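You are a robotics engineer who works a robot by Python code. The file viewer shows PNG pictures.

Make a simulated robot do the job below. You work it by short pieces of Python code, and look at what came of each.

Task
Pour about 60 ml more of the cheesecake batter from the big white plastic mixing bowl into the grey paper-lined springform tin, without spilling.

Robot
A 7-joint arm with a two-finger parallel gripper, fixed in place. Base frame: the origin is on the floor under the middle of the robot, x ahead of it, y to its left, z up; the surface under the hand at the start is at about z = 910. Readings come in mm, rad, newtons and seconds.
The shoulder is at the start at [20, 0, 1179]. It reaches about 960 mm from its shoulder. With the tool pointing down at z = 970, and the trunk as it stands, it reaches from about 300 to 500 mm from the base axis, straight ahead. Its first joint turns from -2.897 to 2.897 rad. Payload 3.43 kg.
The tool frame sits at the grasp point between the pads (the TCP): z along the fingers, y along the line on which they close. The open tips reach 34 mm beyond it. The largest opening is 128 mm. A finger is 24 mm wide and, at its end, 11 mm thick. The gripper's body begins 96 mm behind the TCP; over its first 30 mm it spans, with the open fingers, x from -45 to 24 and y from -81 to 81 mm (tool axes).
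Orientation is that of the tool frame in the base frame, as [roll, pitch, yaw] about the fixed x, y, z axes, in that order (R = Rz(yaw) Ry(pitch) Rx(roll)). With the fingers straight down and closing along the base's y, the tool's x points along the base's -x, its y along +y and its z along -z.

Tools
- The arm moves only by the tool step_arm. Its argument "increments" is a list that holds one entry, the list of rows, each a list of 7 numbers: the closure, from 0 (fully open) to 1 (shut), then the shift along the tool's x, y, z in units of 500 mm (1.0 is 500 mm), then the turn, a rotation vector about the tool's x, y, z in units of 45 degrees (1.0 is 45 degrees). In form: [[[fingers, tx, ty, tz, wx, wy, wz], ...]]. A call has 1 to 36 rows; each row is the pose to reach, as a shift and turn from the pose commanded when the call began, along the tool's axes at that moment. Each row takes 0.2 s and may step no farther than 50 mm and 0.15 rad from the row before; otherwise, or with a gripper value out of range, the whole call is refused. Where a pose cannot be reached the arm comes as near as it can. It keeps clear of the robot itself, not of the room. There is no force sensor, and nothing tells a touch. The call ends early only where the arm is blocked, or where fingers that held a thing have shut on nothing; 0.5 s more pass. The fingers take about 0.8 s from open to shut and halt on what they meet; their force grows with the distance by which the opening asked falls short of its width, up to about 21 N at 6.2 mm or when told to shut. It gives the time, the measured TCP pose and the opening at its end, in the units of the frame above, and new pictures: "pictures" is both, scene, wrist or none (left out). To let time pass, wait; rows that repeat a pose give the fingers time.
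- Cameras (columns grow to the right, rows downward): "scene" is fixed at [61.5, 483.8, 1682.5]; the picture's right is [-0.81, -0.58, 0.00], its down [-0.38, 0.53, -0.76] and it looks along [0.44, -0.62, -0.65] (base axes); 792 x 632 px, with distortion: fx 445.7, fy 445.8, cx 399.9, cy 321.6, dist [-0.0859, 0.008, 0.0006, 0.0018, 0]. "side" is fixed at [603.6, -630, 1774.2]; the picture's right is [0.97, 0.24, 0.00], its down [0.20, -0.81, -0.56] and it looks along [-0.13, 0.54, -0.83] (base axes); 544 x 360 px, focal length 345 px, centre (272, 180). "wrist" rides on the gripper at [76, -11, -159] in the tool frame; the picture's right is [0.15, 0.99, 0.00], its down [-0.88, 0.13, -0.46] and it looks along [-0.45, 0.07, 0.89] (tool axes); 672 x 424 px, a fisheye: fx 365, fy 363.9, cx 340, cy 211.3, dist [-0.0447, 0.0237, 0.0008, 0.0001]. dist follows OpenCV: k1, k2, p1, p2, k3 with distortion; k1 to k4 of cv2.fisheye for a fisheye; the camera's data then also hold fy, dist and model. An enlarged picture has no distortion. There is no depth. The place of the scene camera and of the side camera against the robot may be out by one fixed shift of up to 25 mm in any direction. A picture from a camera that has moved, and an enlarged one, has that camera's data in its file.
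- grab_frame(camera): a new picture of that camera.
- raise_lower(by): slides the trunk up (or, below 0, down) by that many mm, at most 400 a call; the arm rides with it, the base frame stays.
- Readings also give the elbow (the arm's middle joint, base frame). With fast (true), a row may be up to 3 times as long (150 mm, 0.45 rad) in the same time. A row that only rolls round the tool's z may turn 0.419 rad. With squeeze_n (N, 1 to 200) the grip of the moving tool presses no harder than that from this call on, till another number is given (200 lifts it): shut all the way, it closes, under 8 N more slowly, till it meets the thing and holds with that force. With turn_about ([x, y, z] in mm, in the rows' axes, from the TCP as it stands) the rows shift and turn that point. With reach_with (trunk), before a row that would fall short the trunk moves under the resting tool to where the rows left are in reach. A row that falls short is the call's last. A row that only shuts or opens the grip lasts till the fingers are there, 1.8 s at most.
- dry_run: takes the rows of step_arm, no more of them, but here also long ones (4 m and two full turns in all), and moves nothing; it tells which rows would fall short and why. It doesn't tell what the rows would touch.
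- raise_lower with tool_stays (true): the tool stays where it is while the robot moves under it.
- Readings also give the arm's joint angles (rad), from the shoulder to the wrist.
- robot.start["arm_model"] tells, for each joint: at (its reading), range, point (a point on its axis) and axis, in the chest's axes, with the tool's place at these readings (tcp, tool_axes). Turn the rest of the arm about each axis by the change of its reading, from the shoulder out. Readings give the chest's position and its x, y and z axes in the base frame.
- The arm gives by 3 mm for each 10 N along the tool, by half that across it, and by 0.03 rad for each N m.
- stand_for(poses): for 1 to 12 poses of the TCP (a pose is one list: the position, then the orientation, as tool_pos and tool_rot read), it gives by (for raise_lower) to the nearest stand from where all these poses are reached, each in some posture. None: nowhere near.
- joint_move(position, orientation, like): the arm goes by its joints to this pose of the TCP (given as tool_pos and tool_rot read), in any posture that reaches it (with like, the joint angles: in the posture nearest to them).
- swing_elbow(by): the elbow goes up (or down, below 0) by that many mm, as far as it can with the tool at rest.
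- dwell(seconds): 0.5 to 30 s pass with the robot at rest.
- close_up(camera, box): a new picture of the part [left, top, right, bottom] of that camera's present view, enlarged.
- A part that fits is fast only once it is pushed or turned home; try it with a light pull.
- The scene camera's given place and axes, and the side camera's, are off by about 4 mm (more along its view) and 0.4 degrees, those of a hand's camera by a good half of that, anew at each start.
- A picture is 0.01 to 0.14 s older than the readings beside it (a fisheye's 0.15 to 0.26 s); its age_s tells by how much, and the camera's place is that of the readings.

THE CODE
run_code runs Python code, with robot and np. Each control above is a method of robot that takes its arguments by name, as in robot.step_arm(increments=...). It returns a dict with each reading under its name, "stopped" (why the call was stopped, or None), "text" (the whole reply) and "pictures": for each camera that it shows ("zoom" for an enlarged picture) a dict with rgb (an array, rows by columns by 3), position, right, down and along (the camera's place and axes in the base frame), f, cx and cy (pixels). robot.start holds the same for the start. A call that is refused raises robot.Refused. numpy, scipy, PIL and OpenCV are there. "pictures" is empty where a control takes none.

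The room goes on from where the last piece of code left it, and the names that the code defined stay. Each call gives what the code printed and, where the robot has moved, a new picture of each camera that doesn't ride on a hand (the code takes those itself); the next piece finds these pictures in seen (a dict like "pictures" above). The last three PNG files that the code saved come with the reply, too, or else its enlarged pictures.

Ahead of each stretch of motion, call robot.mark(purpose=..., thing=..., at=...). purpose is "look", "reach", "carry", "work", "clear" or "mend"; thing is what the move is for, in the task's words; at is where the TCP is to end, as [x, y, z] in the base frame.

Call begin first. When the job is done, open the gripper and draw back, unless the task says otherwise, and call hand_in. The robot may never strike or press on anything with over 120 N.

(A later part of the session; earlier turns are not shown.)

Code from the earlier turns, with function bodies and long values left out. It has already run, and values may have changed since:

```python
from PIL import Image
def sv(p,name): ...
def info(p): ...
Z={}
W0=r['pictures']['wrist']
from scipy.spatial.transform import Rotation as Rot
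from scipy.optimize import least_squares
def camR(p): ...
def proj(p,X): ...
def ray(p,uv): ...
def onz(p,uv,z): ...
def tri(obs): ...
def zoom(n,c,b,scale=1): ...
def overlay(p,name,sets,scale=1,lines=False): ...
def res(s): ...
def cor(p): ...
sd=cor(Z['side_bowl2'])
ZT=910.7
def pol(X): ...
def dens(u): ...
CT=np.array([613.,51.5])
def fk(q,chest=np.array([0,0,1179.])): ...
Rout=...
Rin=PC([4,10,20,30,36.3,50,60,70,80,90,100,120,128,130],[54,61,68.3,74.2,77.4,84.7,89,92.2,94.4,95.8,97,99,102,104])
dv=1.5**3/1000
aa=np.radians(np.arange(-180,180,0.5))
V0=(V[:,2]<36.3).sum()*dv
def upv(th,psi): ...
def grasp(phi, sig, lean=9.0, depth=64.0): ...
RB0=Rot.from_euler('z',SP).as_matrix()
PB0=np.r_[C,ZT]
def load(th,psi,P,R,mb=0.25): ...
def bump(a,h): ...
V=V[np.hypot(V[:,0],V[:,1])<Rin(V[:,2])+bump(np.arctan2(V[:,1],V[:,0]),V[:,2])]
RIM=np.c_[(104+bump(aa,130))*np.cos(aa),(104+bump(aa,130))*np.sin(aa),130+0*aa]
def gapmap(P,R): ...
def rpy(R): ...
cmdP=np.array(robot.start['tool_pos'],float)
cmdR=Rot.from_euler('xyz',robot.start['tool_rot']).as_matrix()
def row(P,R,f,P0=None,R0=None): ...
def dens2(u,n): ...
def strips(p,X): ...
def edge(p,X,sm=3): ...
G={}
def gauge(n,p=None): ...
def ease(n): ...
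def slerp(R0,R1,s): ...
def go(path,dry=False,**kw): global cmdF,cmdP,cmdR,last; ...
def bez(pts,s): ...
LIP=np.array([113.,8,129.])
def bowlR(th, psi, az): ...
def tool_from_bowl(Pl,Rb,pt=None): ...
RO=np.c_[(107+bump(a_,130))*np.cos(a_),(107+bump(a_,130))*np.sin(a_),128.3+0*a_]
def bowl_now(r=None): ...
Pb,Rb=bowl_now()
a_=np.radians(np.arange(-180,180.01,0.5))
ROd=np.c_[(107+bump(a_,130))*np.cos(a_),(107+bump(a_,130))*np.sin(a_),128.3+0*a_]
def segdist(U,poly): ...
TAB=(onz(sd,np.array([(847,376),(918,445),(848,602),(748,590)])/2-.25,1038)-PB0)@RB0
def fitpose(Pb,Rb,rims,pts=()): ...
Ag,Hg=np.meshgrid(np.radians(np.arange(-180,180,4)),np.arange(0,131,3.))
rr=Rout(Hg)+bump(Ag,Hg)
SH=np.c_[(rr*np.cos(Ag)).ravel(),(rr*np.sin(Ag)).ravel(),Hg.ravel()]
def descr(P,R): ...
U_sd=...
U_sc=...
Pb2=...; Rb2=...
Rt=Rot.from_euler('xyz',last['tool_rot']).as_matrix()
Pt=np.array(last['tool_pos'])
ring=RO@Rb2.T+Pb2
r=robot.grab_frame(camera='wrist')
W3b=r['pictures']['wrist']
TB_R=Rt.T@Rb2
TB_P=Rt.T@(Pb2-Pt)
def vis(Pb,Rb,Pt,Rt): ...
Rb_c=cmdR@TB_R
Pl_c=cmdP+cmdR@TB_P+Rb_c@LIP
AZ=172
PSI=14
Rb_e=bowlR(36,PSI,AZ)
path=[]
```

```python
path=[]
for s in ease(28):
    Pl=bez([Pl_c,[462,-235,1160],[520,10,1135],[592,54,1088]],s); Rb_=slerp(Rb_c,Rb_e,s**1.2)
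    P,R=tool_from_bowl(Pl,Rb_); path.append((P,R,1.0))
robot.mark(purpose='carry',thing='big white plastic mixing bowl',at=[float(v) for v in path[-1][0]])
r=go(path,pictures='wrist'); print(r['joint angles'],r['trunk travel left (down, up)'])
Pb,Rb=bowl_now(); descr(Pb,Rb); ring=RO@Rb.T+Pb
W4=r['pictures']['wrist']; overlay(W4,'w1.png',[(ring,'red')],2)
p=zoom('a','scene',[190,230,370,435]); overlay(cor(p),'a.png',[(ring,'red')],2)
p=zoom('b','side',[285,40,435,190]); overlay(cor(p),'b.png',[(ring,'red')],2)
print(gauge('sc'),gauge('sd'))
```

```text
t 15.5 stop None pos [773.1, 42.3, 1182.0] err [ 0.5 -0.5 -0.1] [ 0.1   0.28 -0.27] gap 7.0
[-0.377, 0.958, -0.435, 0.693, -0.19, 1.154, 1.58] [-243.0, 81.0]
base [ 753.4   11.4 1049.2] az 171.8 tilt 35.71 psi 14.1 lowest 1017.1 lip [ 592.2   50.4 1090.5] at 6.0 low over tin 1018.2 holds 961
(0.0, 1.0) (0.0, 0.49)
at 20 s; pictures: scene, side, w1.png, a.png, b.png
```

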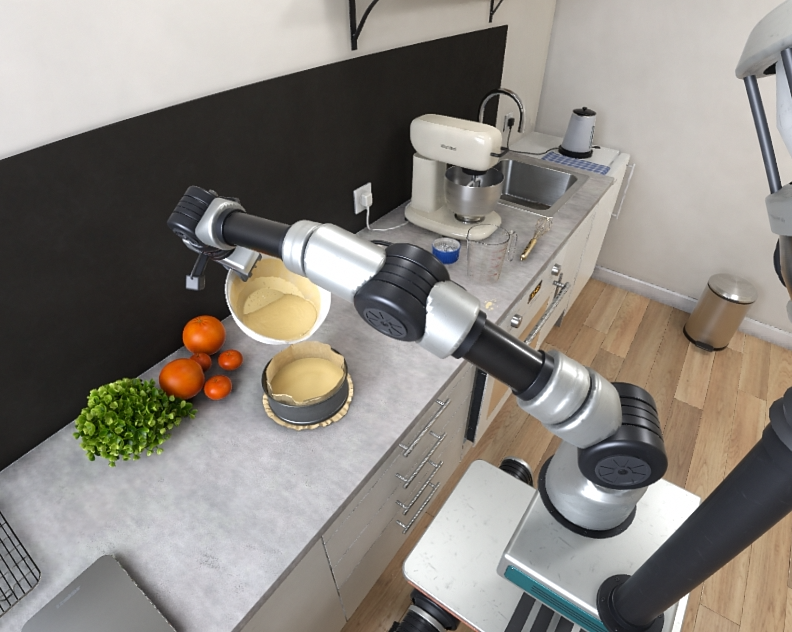

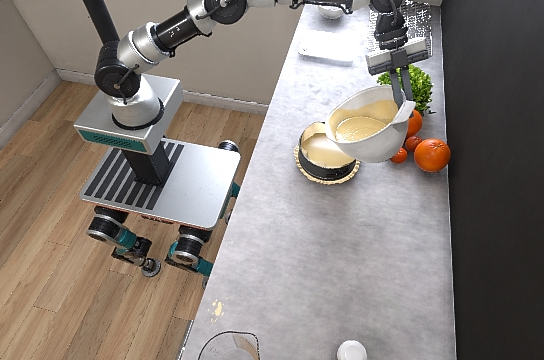

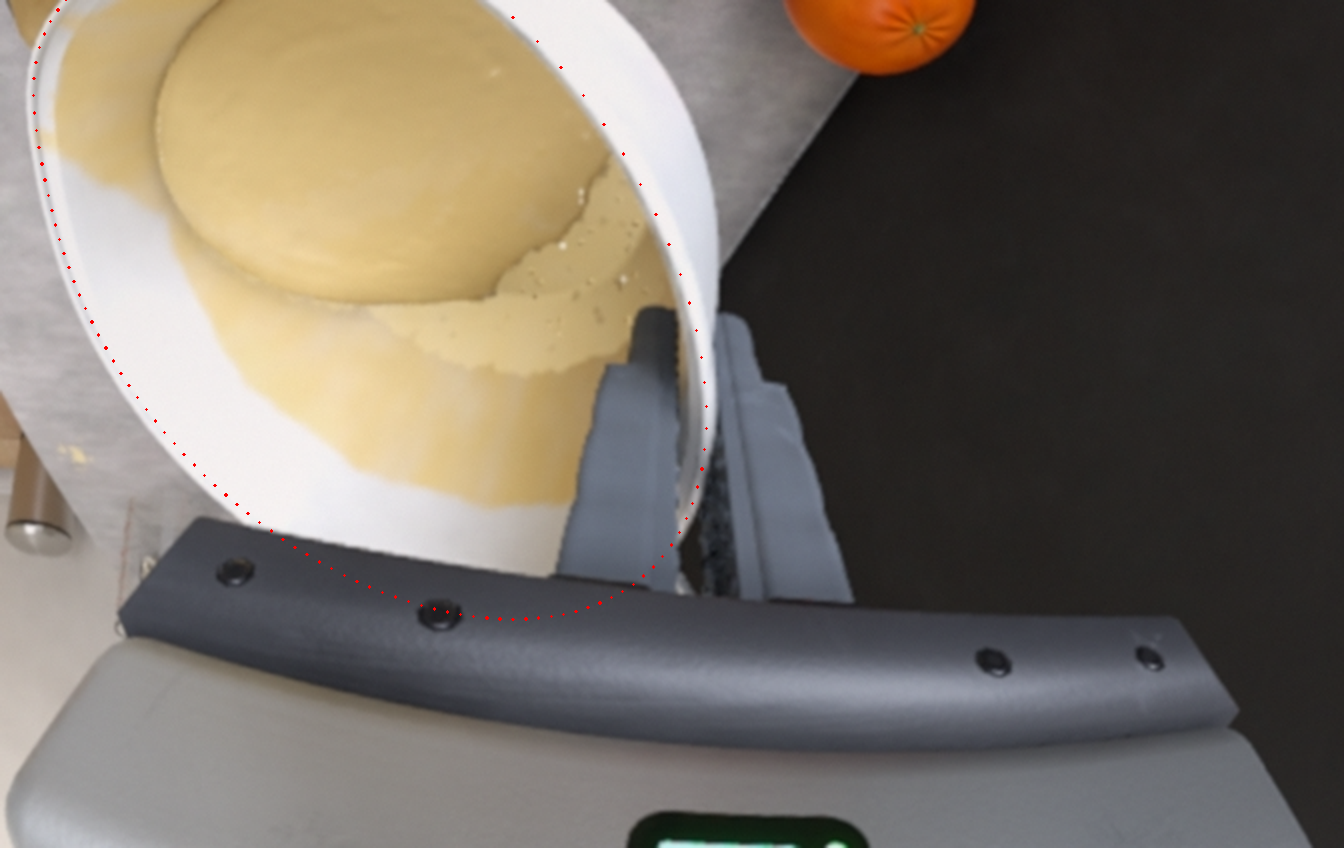

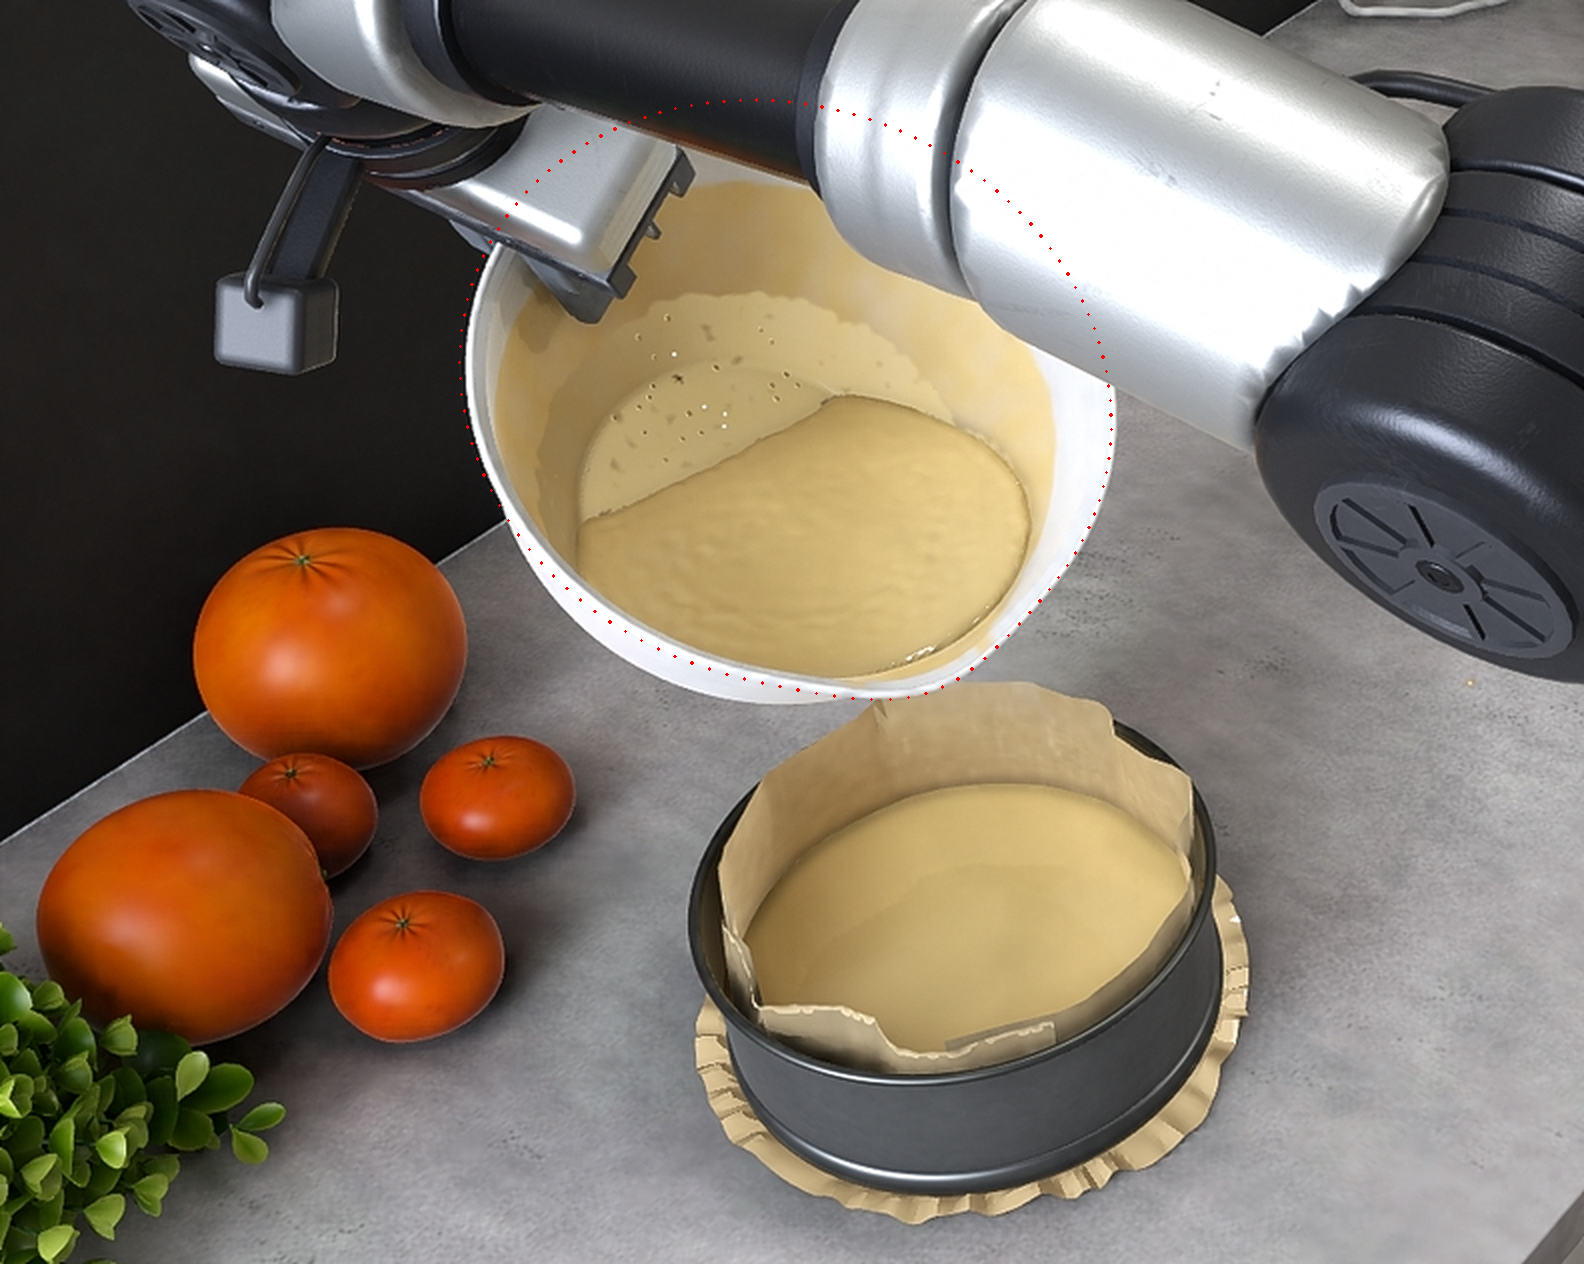

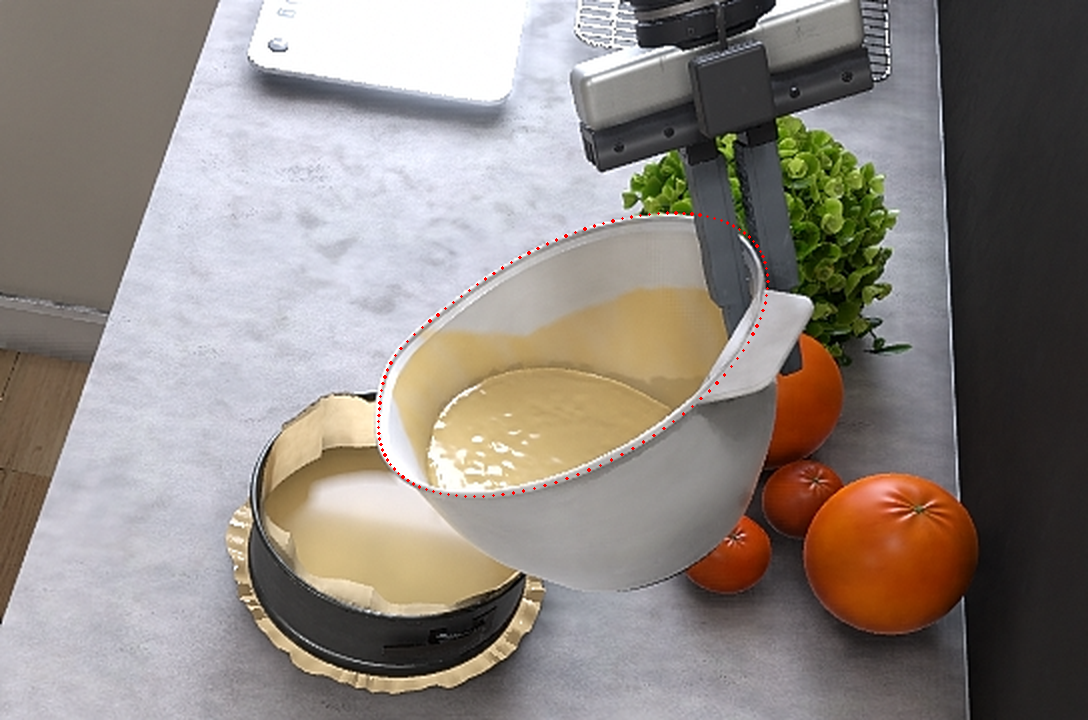

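```python
Xs=onz(cor(Z['a']),(735,341),ZT); print(Xs)
tiles=[]
for n in('scene_bowl','scene_tin','side_bowl','side_all'):
    u,v=proj(cor(Z[n]),Xs)[0]; print(n,u,v)
    tiles.append(np.array(Image.fromarray(Z[n]['rgb']).crop((int(u)-30,int(v)-30,int(u)+30,int(v)+30)).resize((300,300),Image.LANCZOS)))
u,v=proj(W0,Xs)[0]; tiles.append(np.array(Image.fromarray(W0['rgb']).crop((int(u)-30,int(v)-30,int(u)+30,int(v)+30)).resize((300,300),Image.LANCZOS)))
Image.fromarray(np.hstack(tiles)).save('c.png')
def hit_inner(p,uv,Pb,Rb):
    out=[]
    for d in ray(p,uv):
        t=np.arange(0,1400,0.25);X=p['position']+t[:,None]*d;B=(X-Pb)@Rb
        ins=(B[:,2]>4)&(B[:,2]<130)&(np.hypot(B[:,0],B[:,1])<Rin(np.clip(B[:,2],4,130))+bump(np.arctan2(B[:,1],B[:,0]),B[:,2]))
        k=np.where(ins)[0]; out.append(np.r_[X[k[-1]],B[k[-1]]] if len(k) else np.full(6,np.nan))
    return np.array(out)
np.set_printoptions(suppress=True,linewidth=200)
print(hit_inner(cor(Z['a']),np.array([(590,520),(700,467),(830,402),(900,405),(980,440),(1028,510),(1015,575),(970,630),(900,668)])/2,Pb,Rb).round(1))
print(hit_inner(cor(Z['b']),np.array([(430,470),(435,420),(480,380),(540,367),(620,385),(670,408)])/2,Pb,Rb).round(1))
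print(hit_inner(W4,np.array([(210,8),(175,55),(157,120),(165,190),(220,255),(330,300),(480,297),(580,210)])/2,Pb,Rb).round(1))
s=V@Rb[2]+Pb[2]; print('flat level',np.quantile(s,V0/(len(V)*dv)))
p=zoom('a2','scene',[220,255,335,350],2)
p=zoom('b2','side',[318,80,420,168],2)
```

```text
[[ 565.53364231 -195.29167133  910.7       ]]
scene_bowl 230.5585107177535 637.908320262903
scene_tin 854.6179550377176 62.37972962880045
side_bowl 270.03882963021766 97.92531597619329
side_all 229.3677164860807 181.67169035783442
[[ 777.9   54.2 1067.2  -13.3  -50.7    4.1]
 [ 770.1    9.3 1066.3  -22.8   -6.1    4.1]
 [ 757.8  -45.3 1068.5  -34.2   48.6    8.5]
 [ 731.6  -57.3 1071.1  -20.4   68.1   24.7]
 [ 691.1  -59.1 1071.4    8.9   83.3   48.2]
 [ 648.3  -40.  1070.7   48.    79.9   73.9]
 [ 628.1  -11.8 1069.4   73.7   60.6   87. ]
 [ 618.    20.5 1072.1   91.1   33.5   97.7]
 [ 646.3   31.4 1047.2   88.    17.4   62. ]]
[[ 626.2   -0.7 1066.9   80.4   51.2   86.9]
 [ 623.8   37.  1068.1   94.9   16.7   92.4]
 [ 645.3   74.2 1069.    91.5  -25.2   83.8]
 [ 678.7   93.1 1069.2   73.2  -54.    66.3]
 [ 726.3   91.2 1067.7   38.   -68.    37.4]
 [ 756.    79.3 1068.    11.4  -66.9   19.5]]
[[ 642.1   67.8 1066.3   93.1  -17.8   82.9]
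 [ 631.2   50.9 1066.    95.4    1.6   87.6]
 [ 624.4   25.8 1065.9   91.7   27.2   89.3]
 [ 626.2   -3.  1067.8   79.1   53.2   87.5]
 [ 646.3  -35.2 1067.9   52.7   76.5   73.2]
 [ 692.5  -57.8 1069.5    9.4   81.9   46. ]
 [ 754.7  -48.9 1071.7  -35.    52.5   12.6]
 [ 779.6    5.8 1073.3  -35.1   -7.     4. ]]
flat level 1070.0805791267098
at 22 s; pictures: c.png, a2.png, b2.png
```

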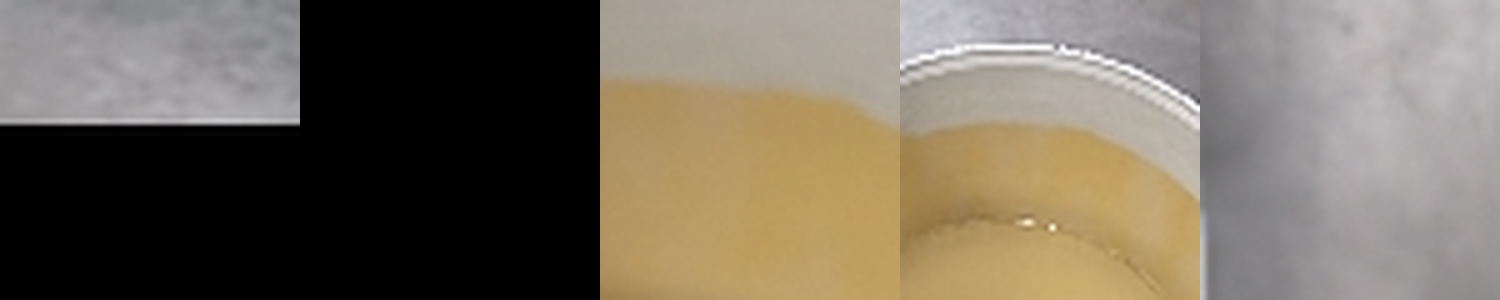

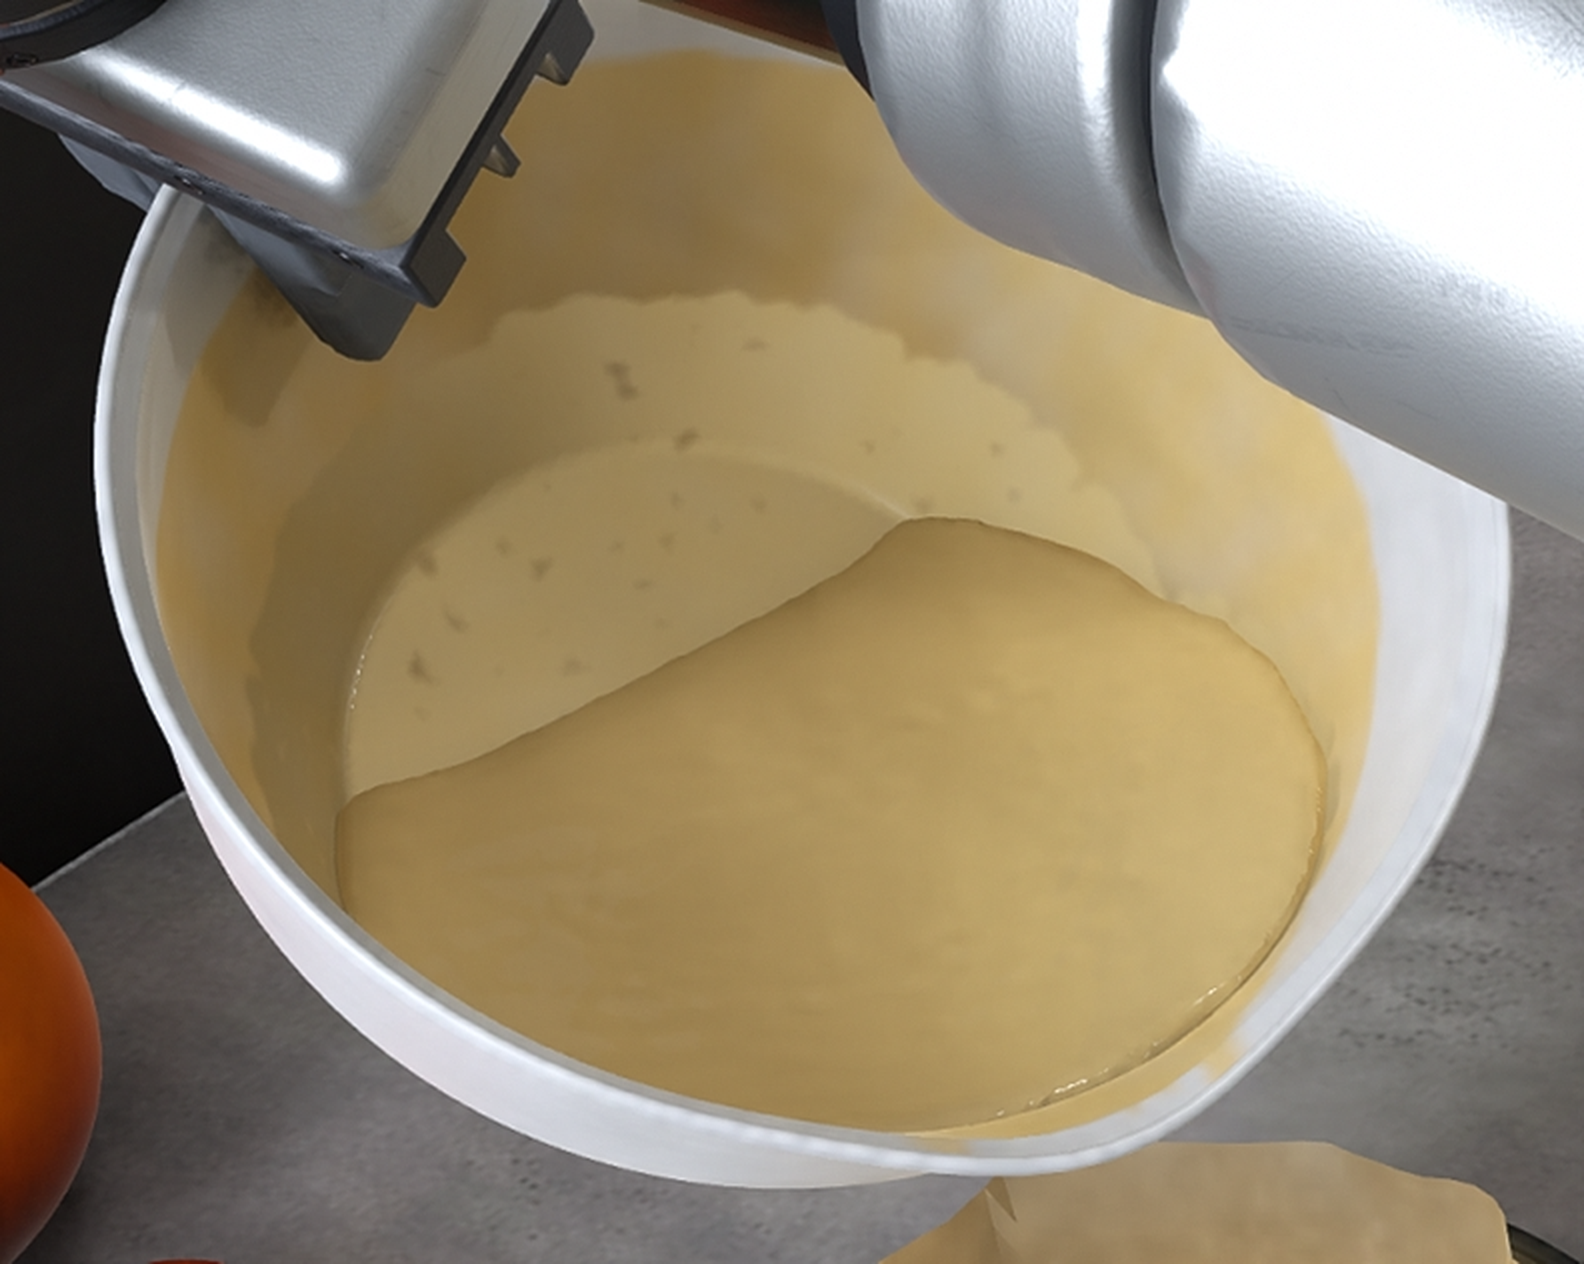

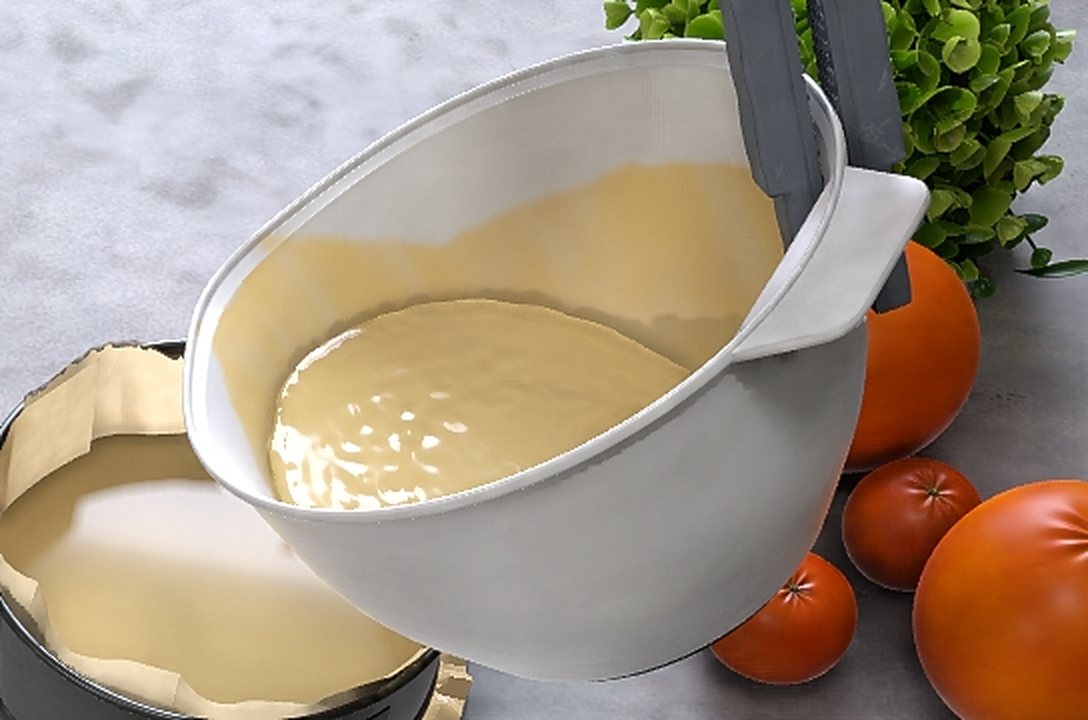

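```python
u,v=proj(cor(seen['scene']),Xs)[0]; p=zoom('s1','scene',[int(u-45),int(v-40),int(u+45),int(v+40)])
u,v=proj(cor(seen['side']),Xs)[0]; p=zoom('s2','side',[int(u-45),int(v-35),int(u+45),int(v+35)],2)
print(proj(cor(Z['s1']),Xs),proj(cor(Z['s2']),Xs)*2)
```

```text
[[403.1049817  316.46384345]] [[552.97057711 362.8214107 ]]
at 22 s; pictures: s1.png, s2.png
```

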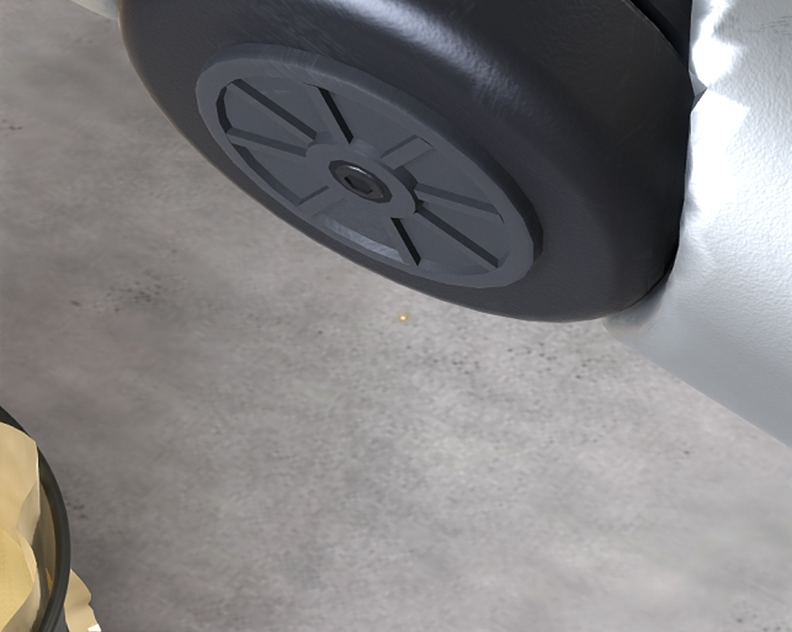

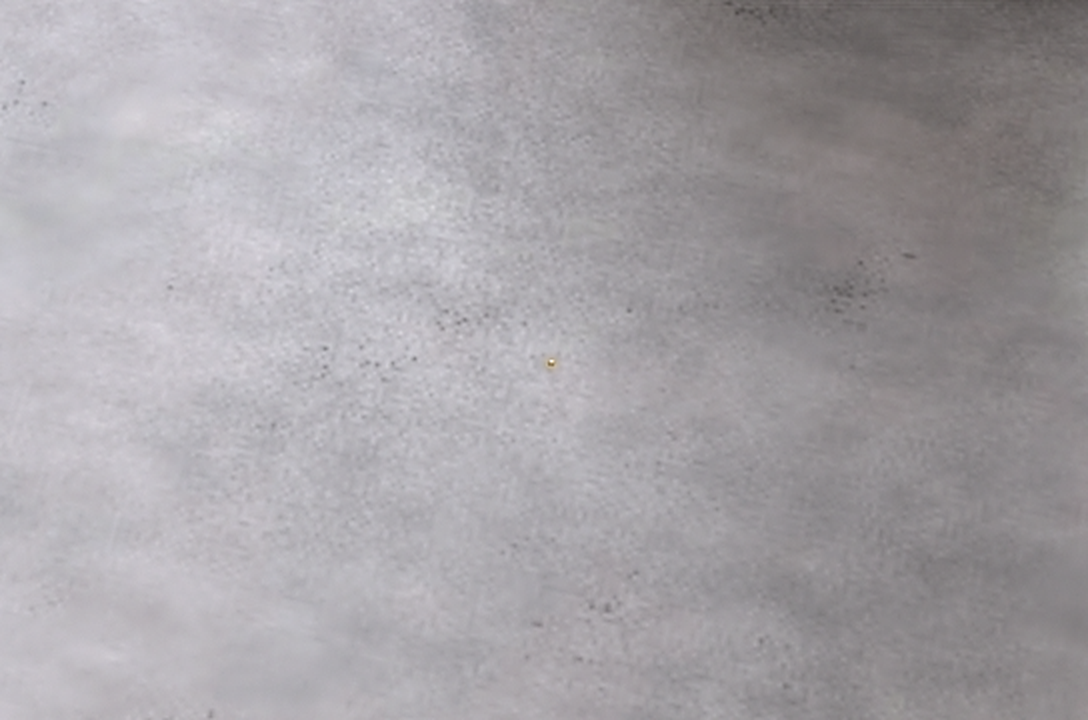

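```python
TH=36.; PL=np.array([592,54,1088.])
def tilt_path(th1,Pl1,n,psi1=None):
    psi1=PSI if psi1 is None else psi1
    return [tool_from_bowl(PL+(Pl1-PL)*s,bowlR(TH+(th1-TH)*s,PSI+(psi1-PSI)*s,AZ))+(1.0,) for s in ease(n)]
def clear(path):
    o=[]
    for P,R,f in path:
        X=(SH@TB_R.T+TB_P)@R.T+P; over=np.hypot(*(X[:,:2]-CT).T)<96; o.append(round(X[over,2].min()) if over.any() else None)
    return o
PL1=np.array([576,58,1054.])
path=tilt_path(46.5,PL1,12,12); print(clear(path))
assert min(clear(path))>1002
robot.mark(purpose='work',thing='cheesecake batter from the mixing bowl into the springform tin',at=[float(v) for v in path[-1][0]])
r=go(path,pictures='wrist'); TH=46.5;PL=PL1;PSI=12
Pb,Rb=bowl_now(); 
W5=r['pictures']['wrist']
p=zoom('a','scene',[225,275,365,435],2)
p=zoom('b','side',[285,90,415,190],2)
overlay(W5,'w1.png',[],2); descr(Pb,Rb)
print(gauge('sc'),gauge('sd'))
```

```text
[1018, 1017, 1016, 1015, 1013, 1012, 1010, 1009, 1008, 1007, 1006, 1006]
t 25.0 stop None pos [736.3, 56.2, 1177.8] err [-0.9 -0.4 -1.2] [0.08 0.37 0.05] gap 7.0
base [ 741.2   18.5 1045.3] az 172.1 tilt 46.13 psi 12.0 lowest 1005.2 lip [ 574.4   55.5 1055.8] at 5.0 low over tin 1005.2 holds 481
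(-0.0, 0.75) (0.07, 0.41)
at 29 s; pictures: scene, side, a.png, b.png, w1.png
```

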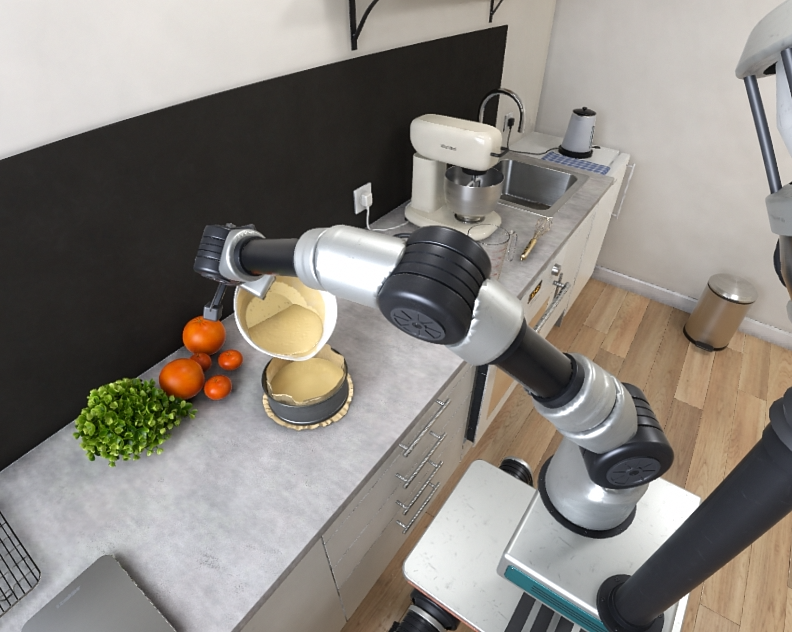

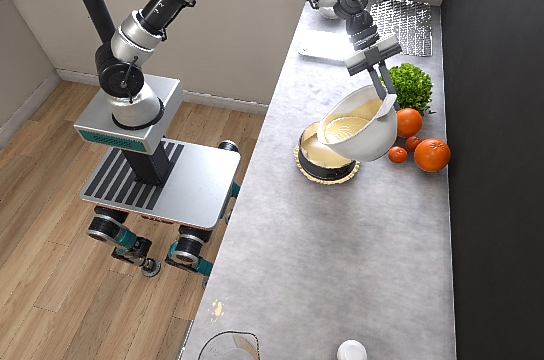

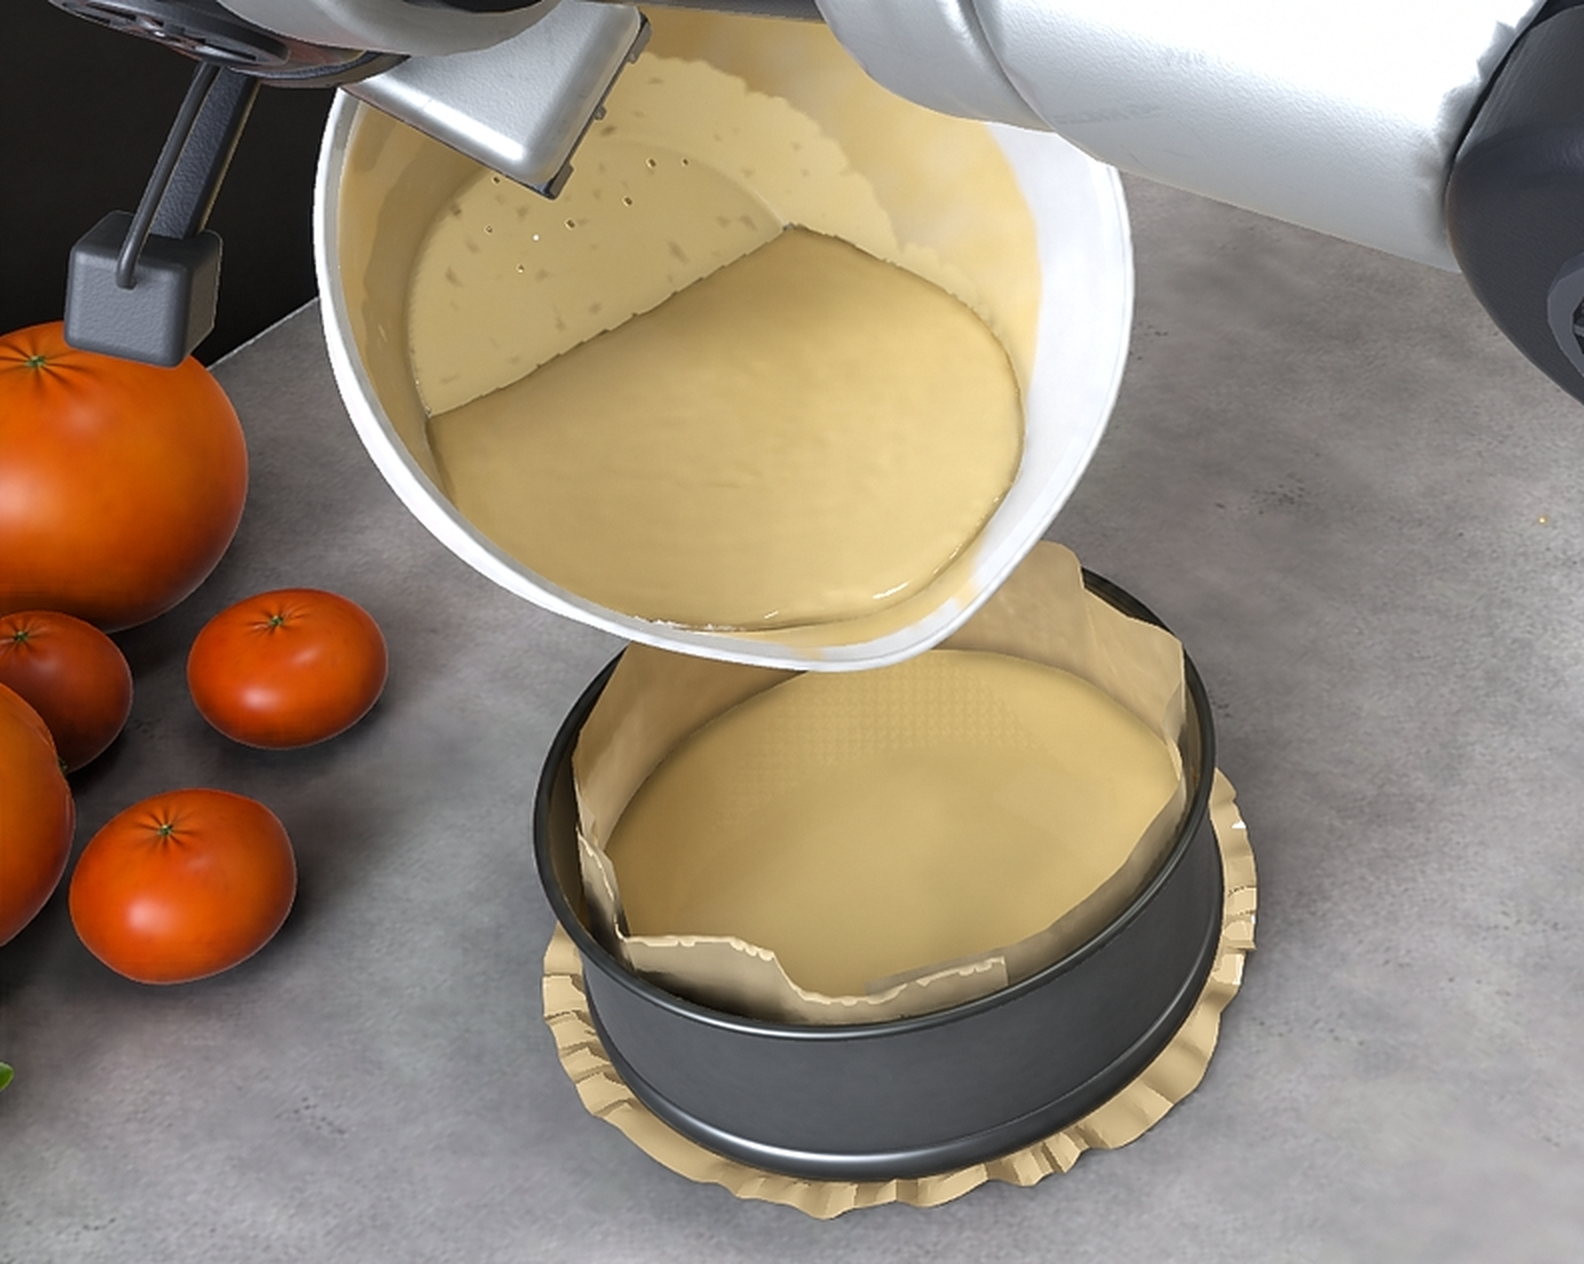

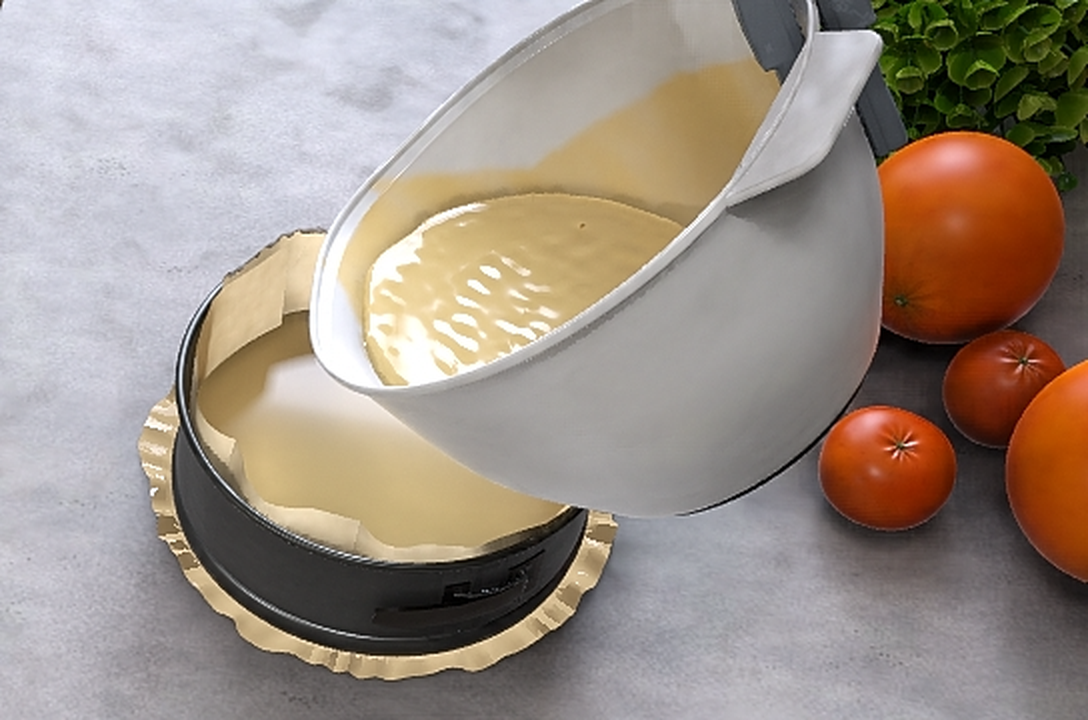

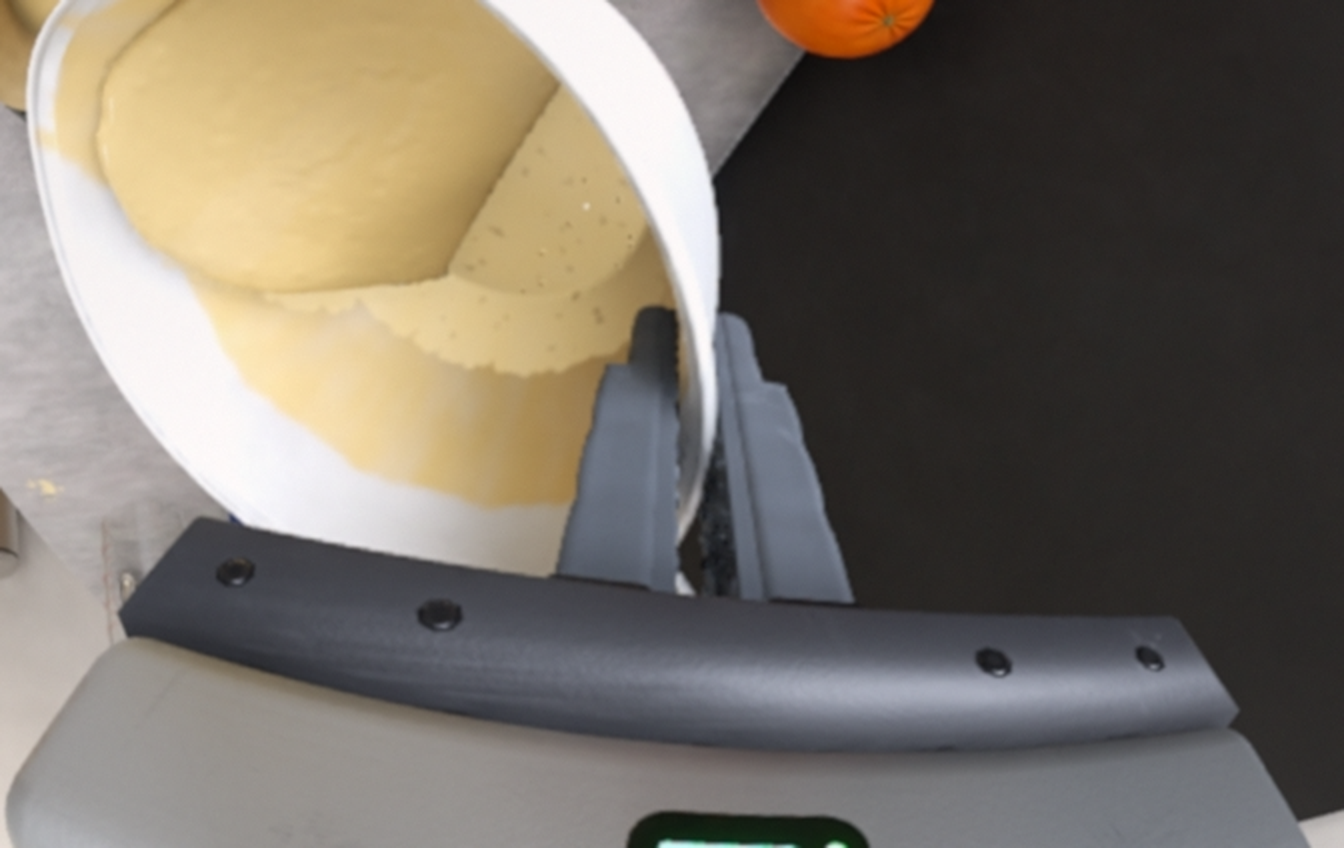

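```python
r=robot.close_up(camera='scene',box=[225,275,365,435]); print({k:v for k,v in r.items() if k!='pictures'})
Z['a1']=r['pictures']['zoom']; overlay(Z['a1'],'a.png',[],2)
p=zoom('b1','side',[285,90,415,190],2)
print(hit_inner(cor(Z['a']),np.array([(432,416),(520,380),(620,325),(720,268),(790,228),(900,265),(990,330),(1024,430),(990,520),(940,580),(880,612),(780,627)])/2,Pb,Rb).round(1))
print(hit_inner(cor(Z['b']),np.array([(385,385),(364,330),(370,268),(410,230),(470,203),(540,193),(620,203),(680,225)])/2,Pb,Rb).round(1))
s=V@Rb[2]+Pb[2]; print('flat level',np.quantile(s,V0/(len(V)*dv)))
```

```text
{'stopped': None, 'text': '3.88 times; it has an f, cx and cy of its own', '3.88 times; it has an f, cx and cy of its own': ''}
[[ 750.4   71.9 1053.9    4.   -54.5    4.7]
 [ 745.1   45.7 1051.4    1.4  -27.7    4.1]
 [ 740.4   12.5 1051.3   -5.5    5.     4.1]
 [ 735.9  -22.2 1051.7  -13.2   39.2    4.2]
 [ 726.8  -42.9 1057.5  -17.7   60.5   12.6]
 [ 689.1  -50.2 1056.3    5.1   78.    38. ]
 [ 648.7  -45.  1054.8   33.8   84.6   66.3]
 [ 611.7  -19.4 1054.2   65.6   70.6   94.9]
 [ 595.5   11.7 1052.6   86.5   45.9  108.4]
 [ 590.7   36.  1052.    97.2   24.2  113.9]
 [ 598.7   51.1 1047.7   99.7    8.3  106.6]
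 [ 626.5   63.  1035.7   93.9   -8.9   79.6]]
[[ 607.1  -15.9 1055.5   68.6   68.4   99.4]
 [ 595.    11.8 1053.1   86.5   45.8  109.1]
 [ 592.2   46.6 1050.9  100.3   13.9  113. ]
 [ 604.7   70.3 1051.4   99.   -12.1  106.8]
 [ 626.1   89.  1053.3   89.5  -36.1   94.7]
 [ 652.9  101.2 1053.4   75.9  -55.1   76.9]
 [ 684.9  103.4 1053.4   55.9  -66.1   54.2]
 [ 709.5   97.  1053.3   38.3  -66.9   36. ]]
flat level 1055.1854444556143
at 29 s; pictures: a.png, b1.png
```

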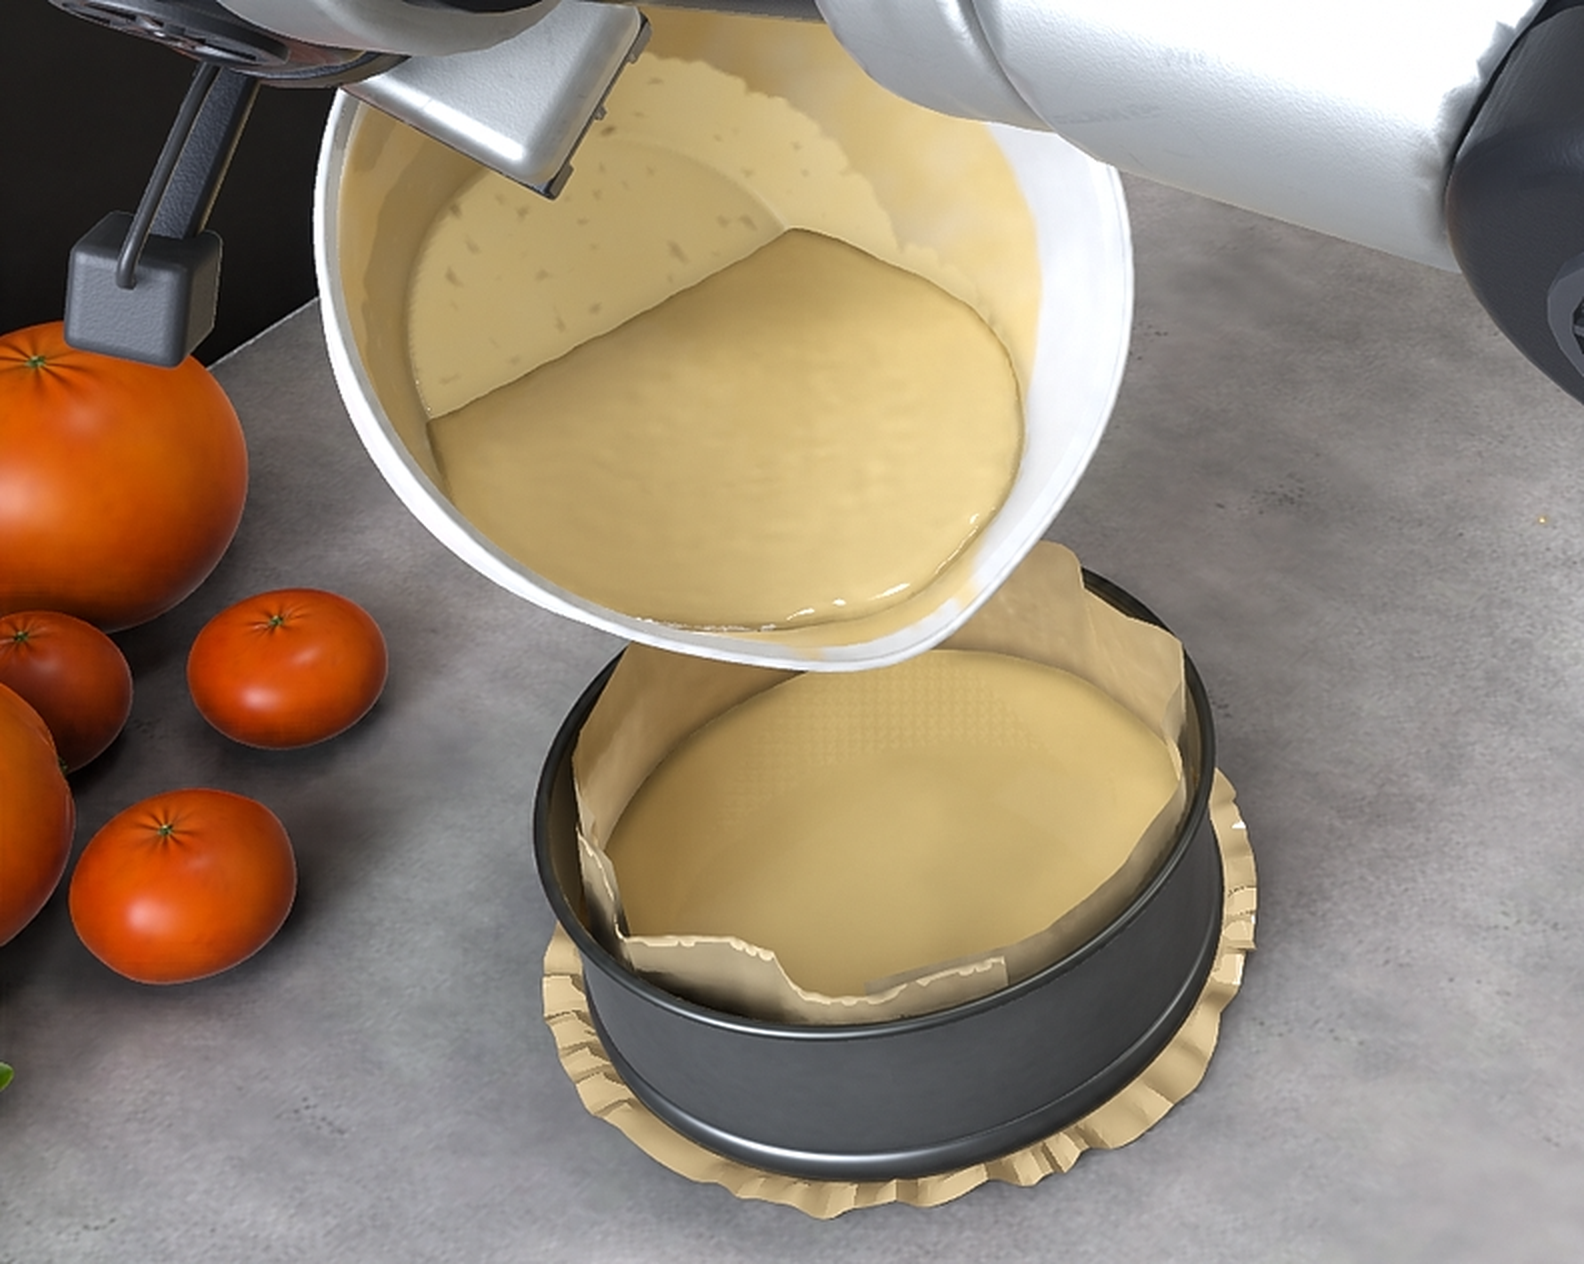

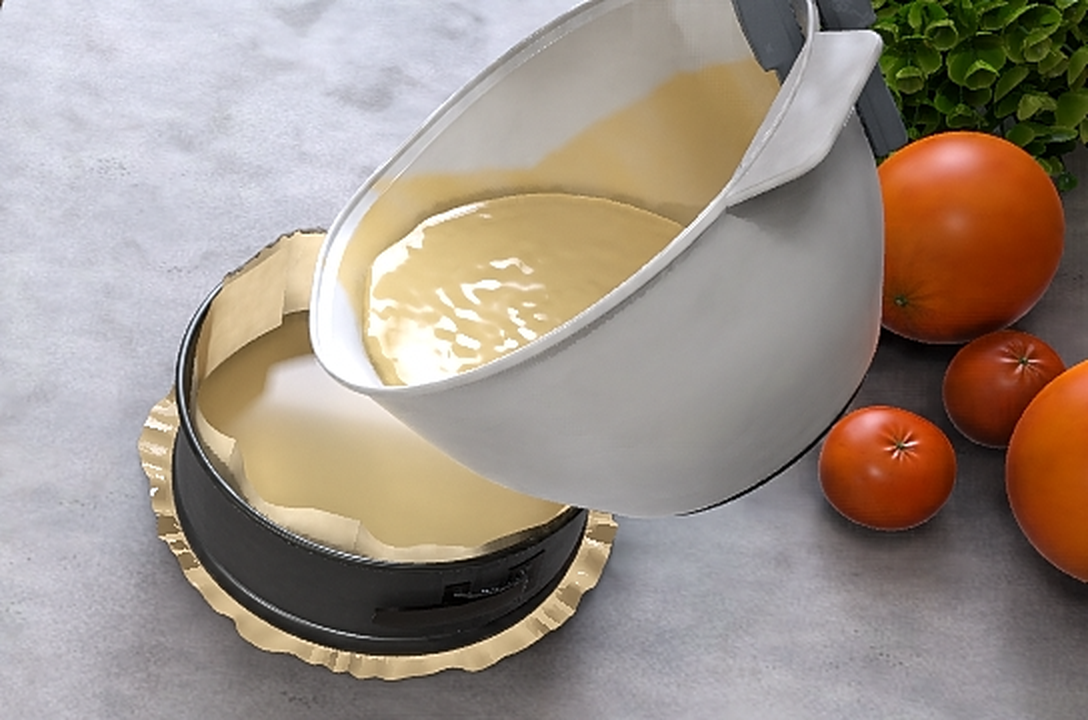

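```python
def watch(n=3):
    ims=[];ims2=[]
    for i in range(n):
        a=gauge('sc');b=gauge('sd');print(a,b)
        ims.append(G['sc']['last']['rgb']);ims2.append(G['sd']['last']['rgb'])
    Image.fromarray(np.hstack([ims[0],ims[-1]])).save('a.png');Image.fromarray(np.hstack([ims2[0],ims2[-1]])).save('b.png')
def tip(th1,Pl1,n,**kw):
    global TH,PL
    Pl1=np.array(Pl1,float); path=tilt_path(th1,Pl1,n); c=[v for v in clear(path) if v]; assert min(c)>1001,c
    r=go(path,**kw); TH=th1;PL=Pl1; return r
r=tip(49,[576,59,1050],5)
watch(3)
p=zoom('c','scene',[225,275,365,435],2)
Pb,Rb=bowl_now(); descr(Pb,Rb)
```

```text
t 30.0 stop None pos [731.5, 57.1, 1180.8] err [-0.2 -1.3 -1. ] [-0.04 -0.04  0.21] gap 7.0
(-0.0, 0.71) (0.95, 0.15)
(-0.0, 0.71) (0.87, 0.13)
(-0.0, 0.72) (0.1, 0.39)
base [ 743.2   18.4 1049.1] az 172.2 tilt 49.04 psi 12.0 lowest 1006.5 lip [ 576.    54.9 1050.8] at 5.0 low over tin 1006.5 holds 382
at 30 s; pictures: scene, side, a.png, b.png, c.png
```

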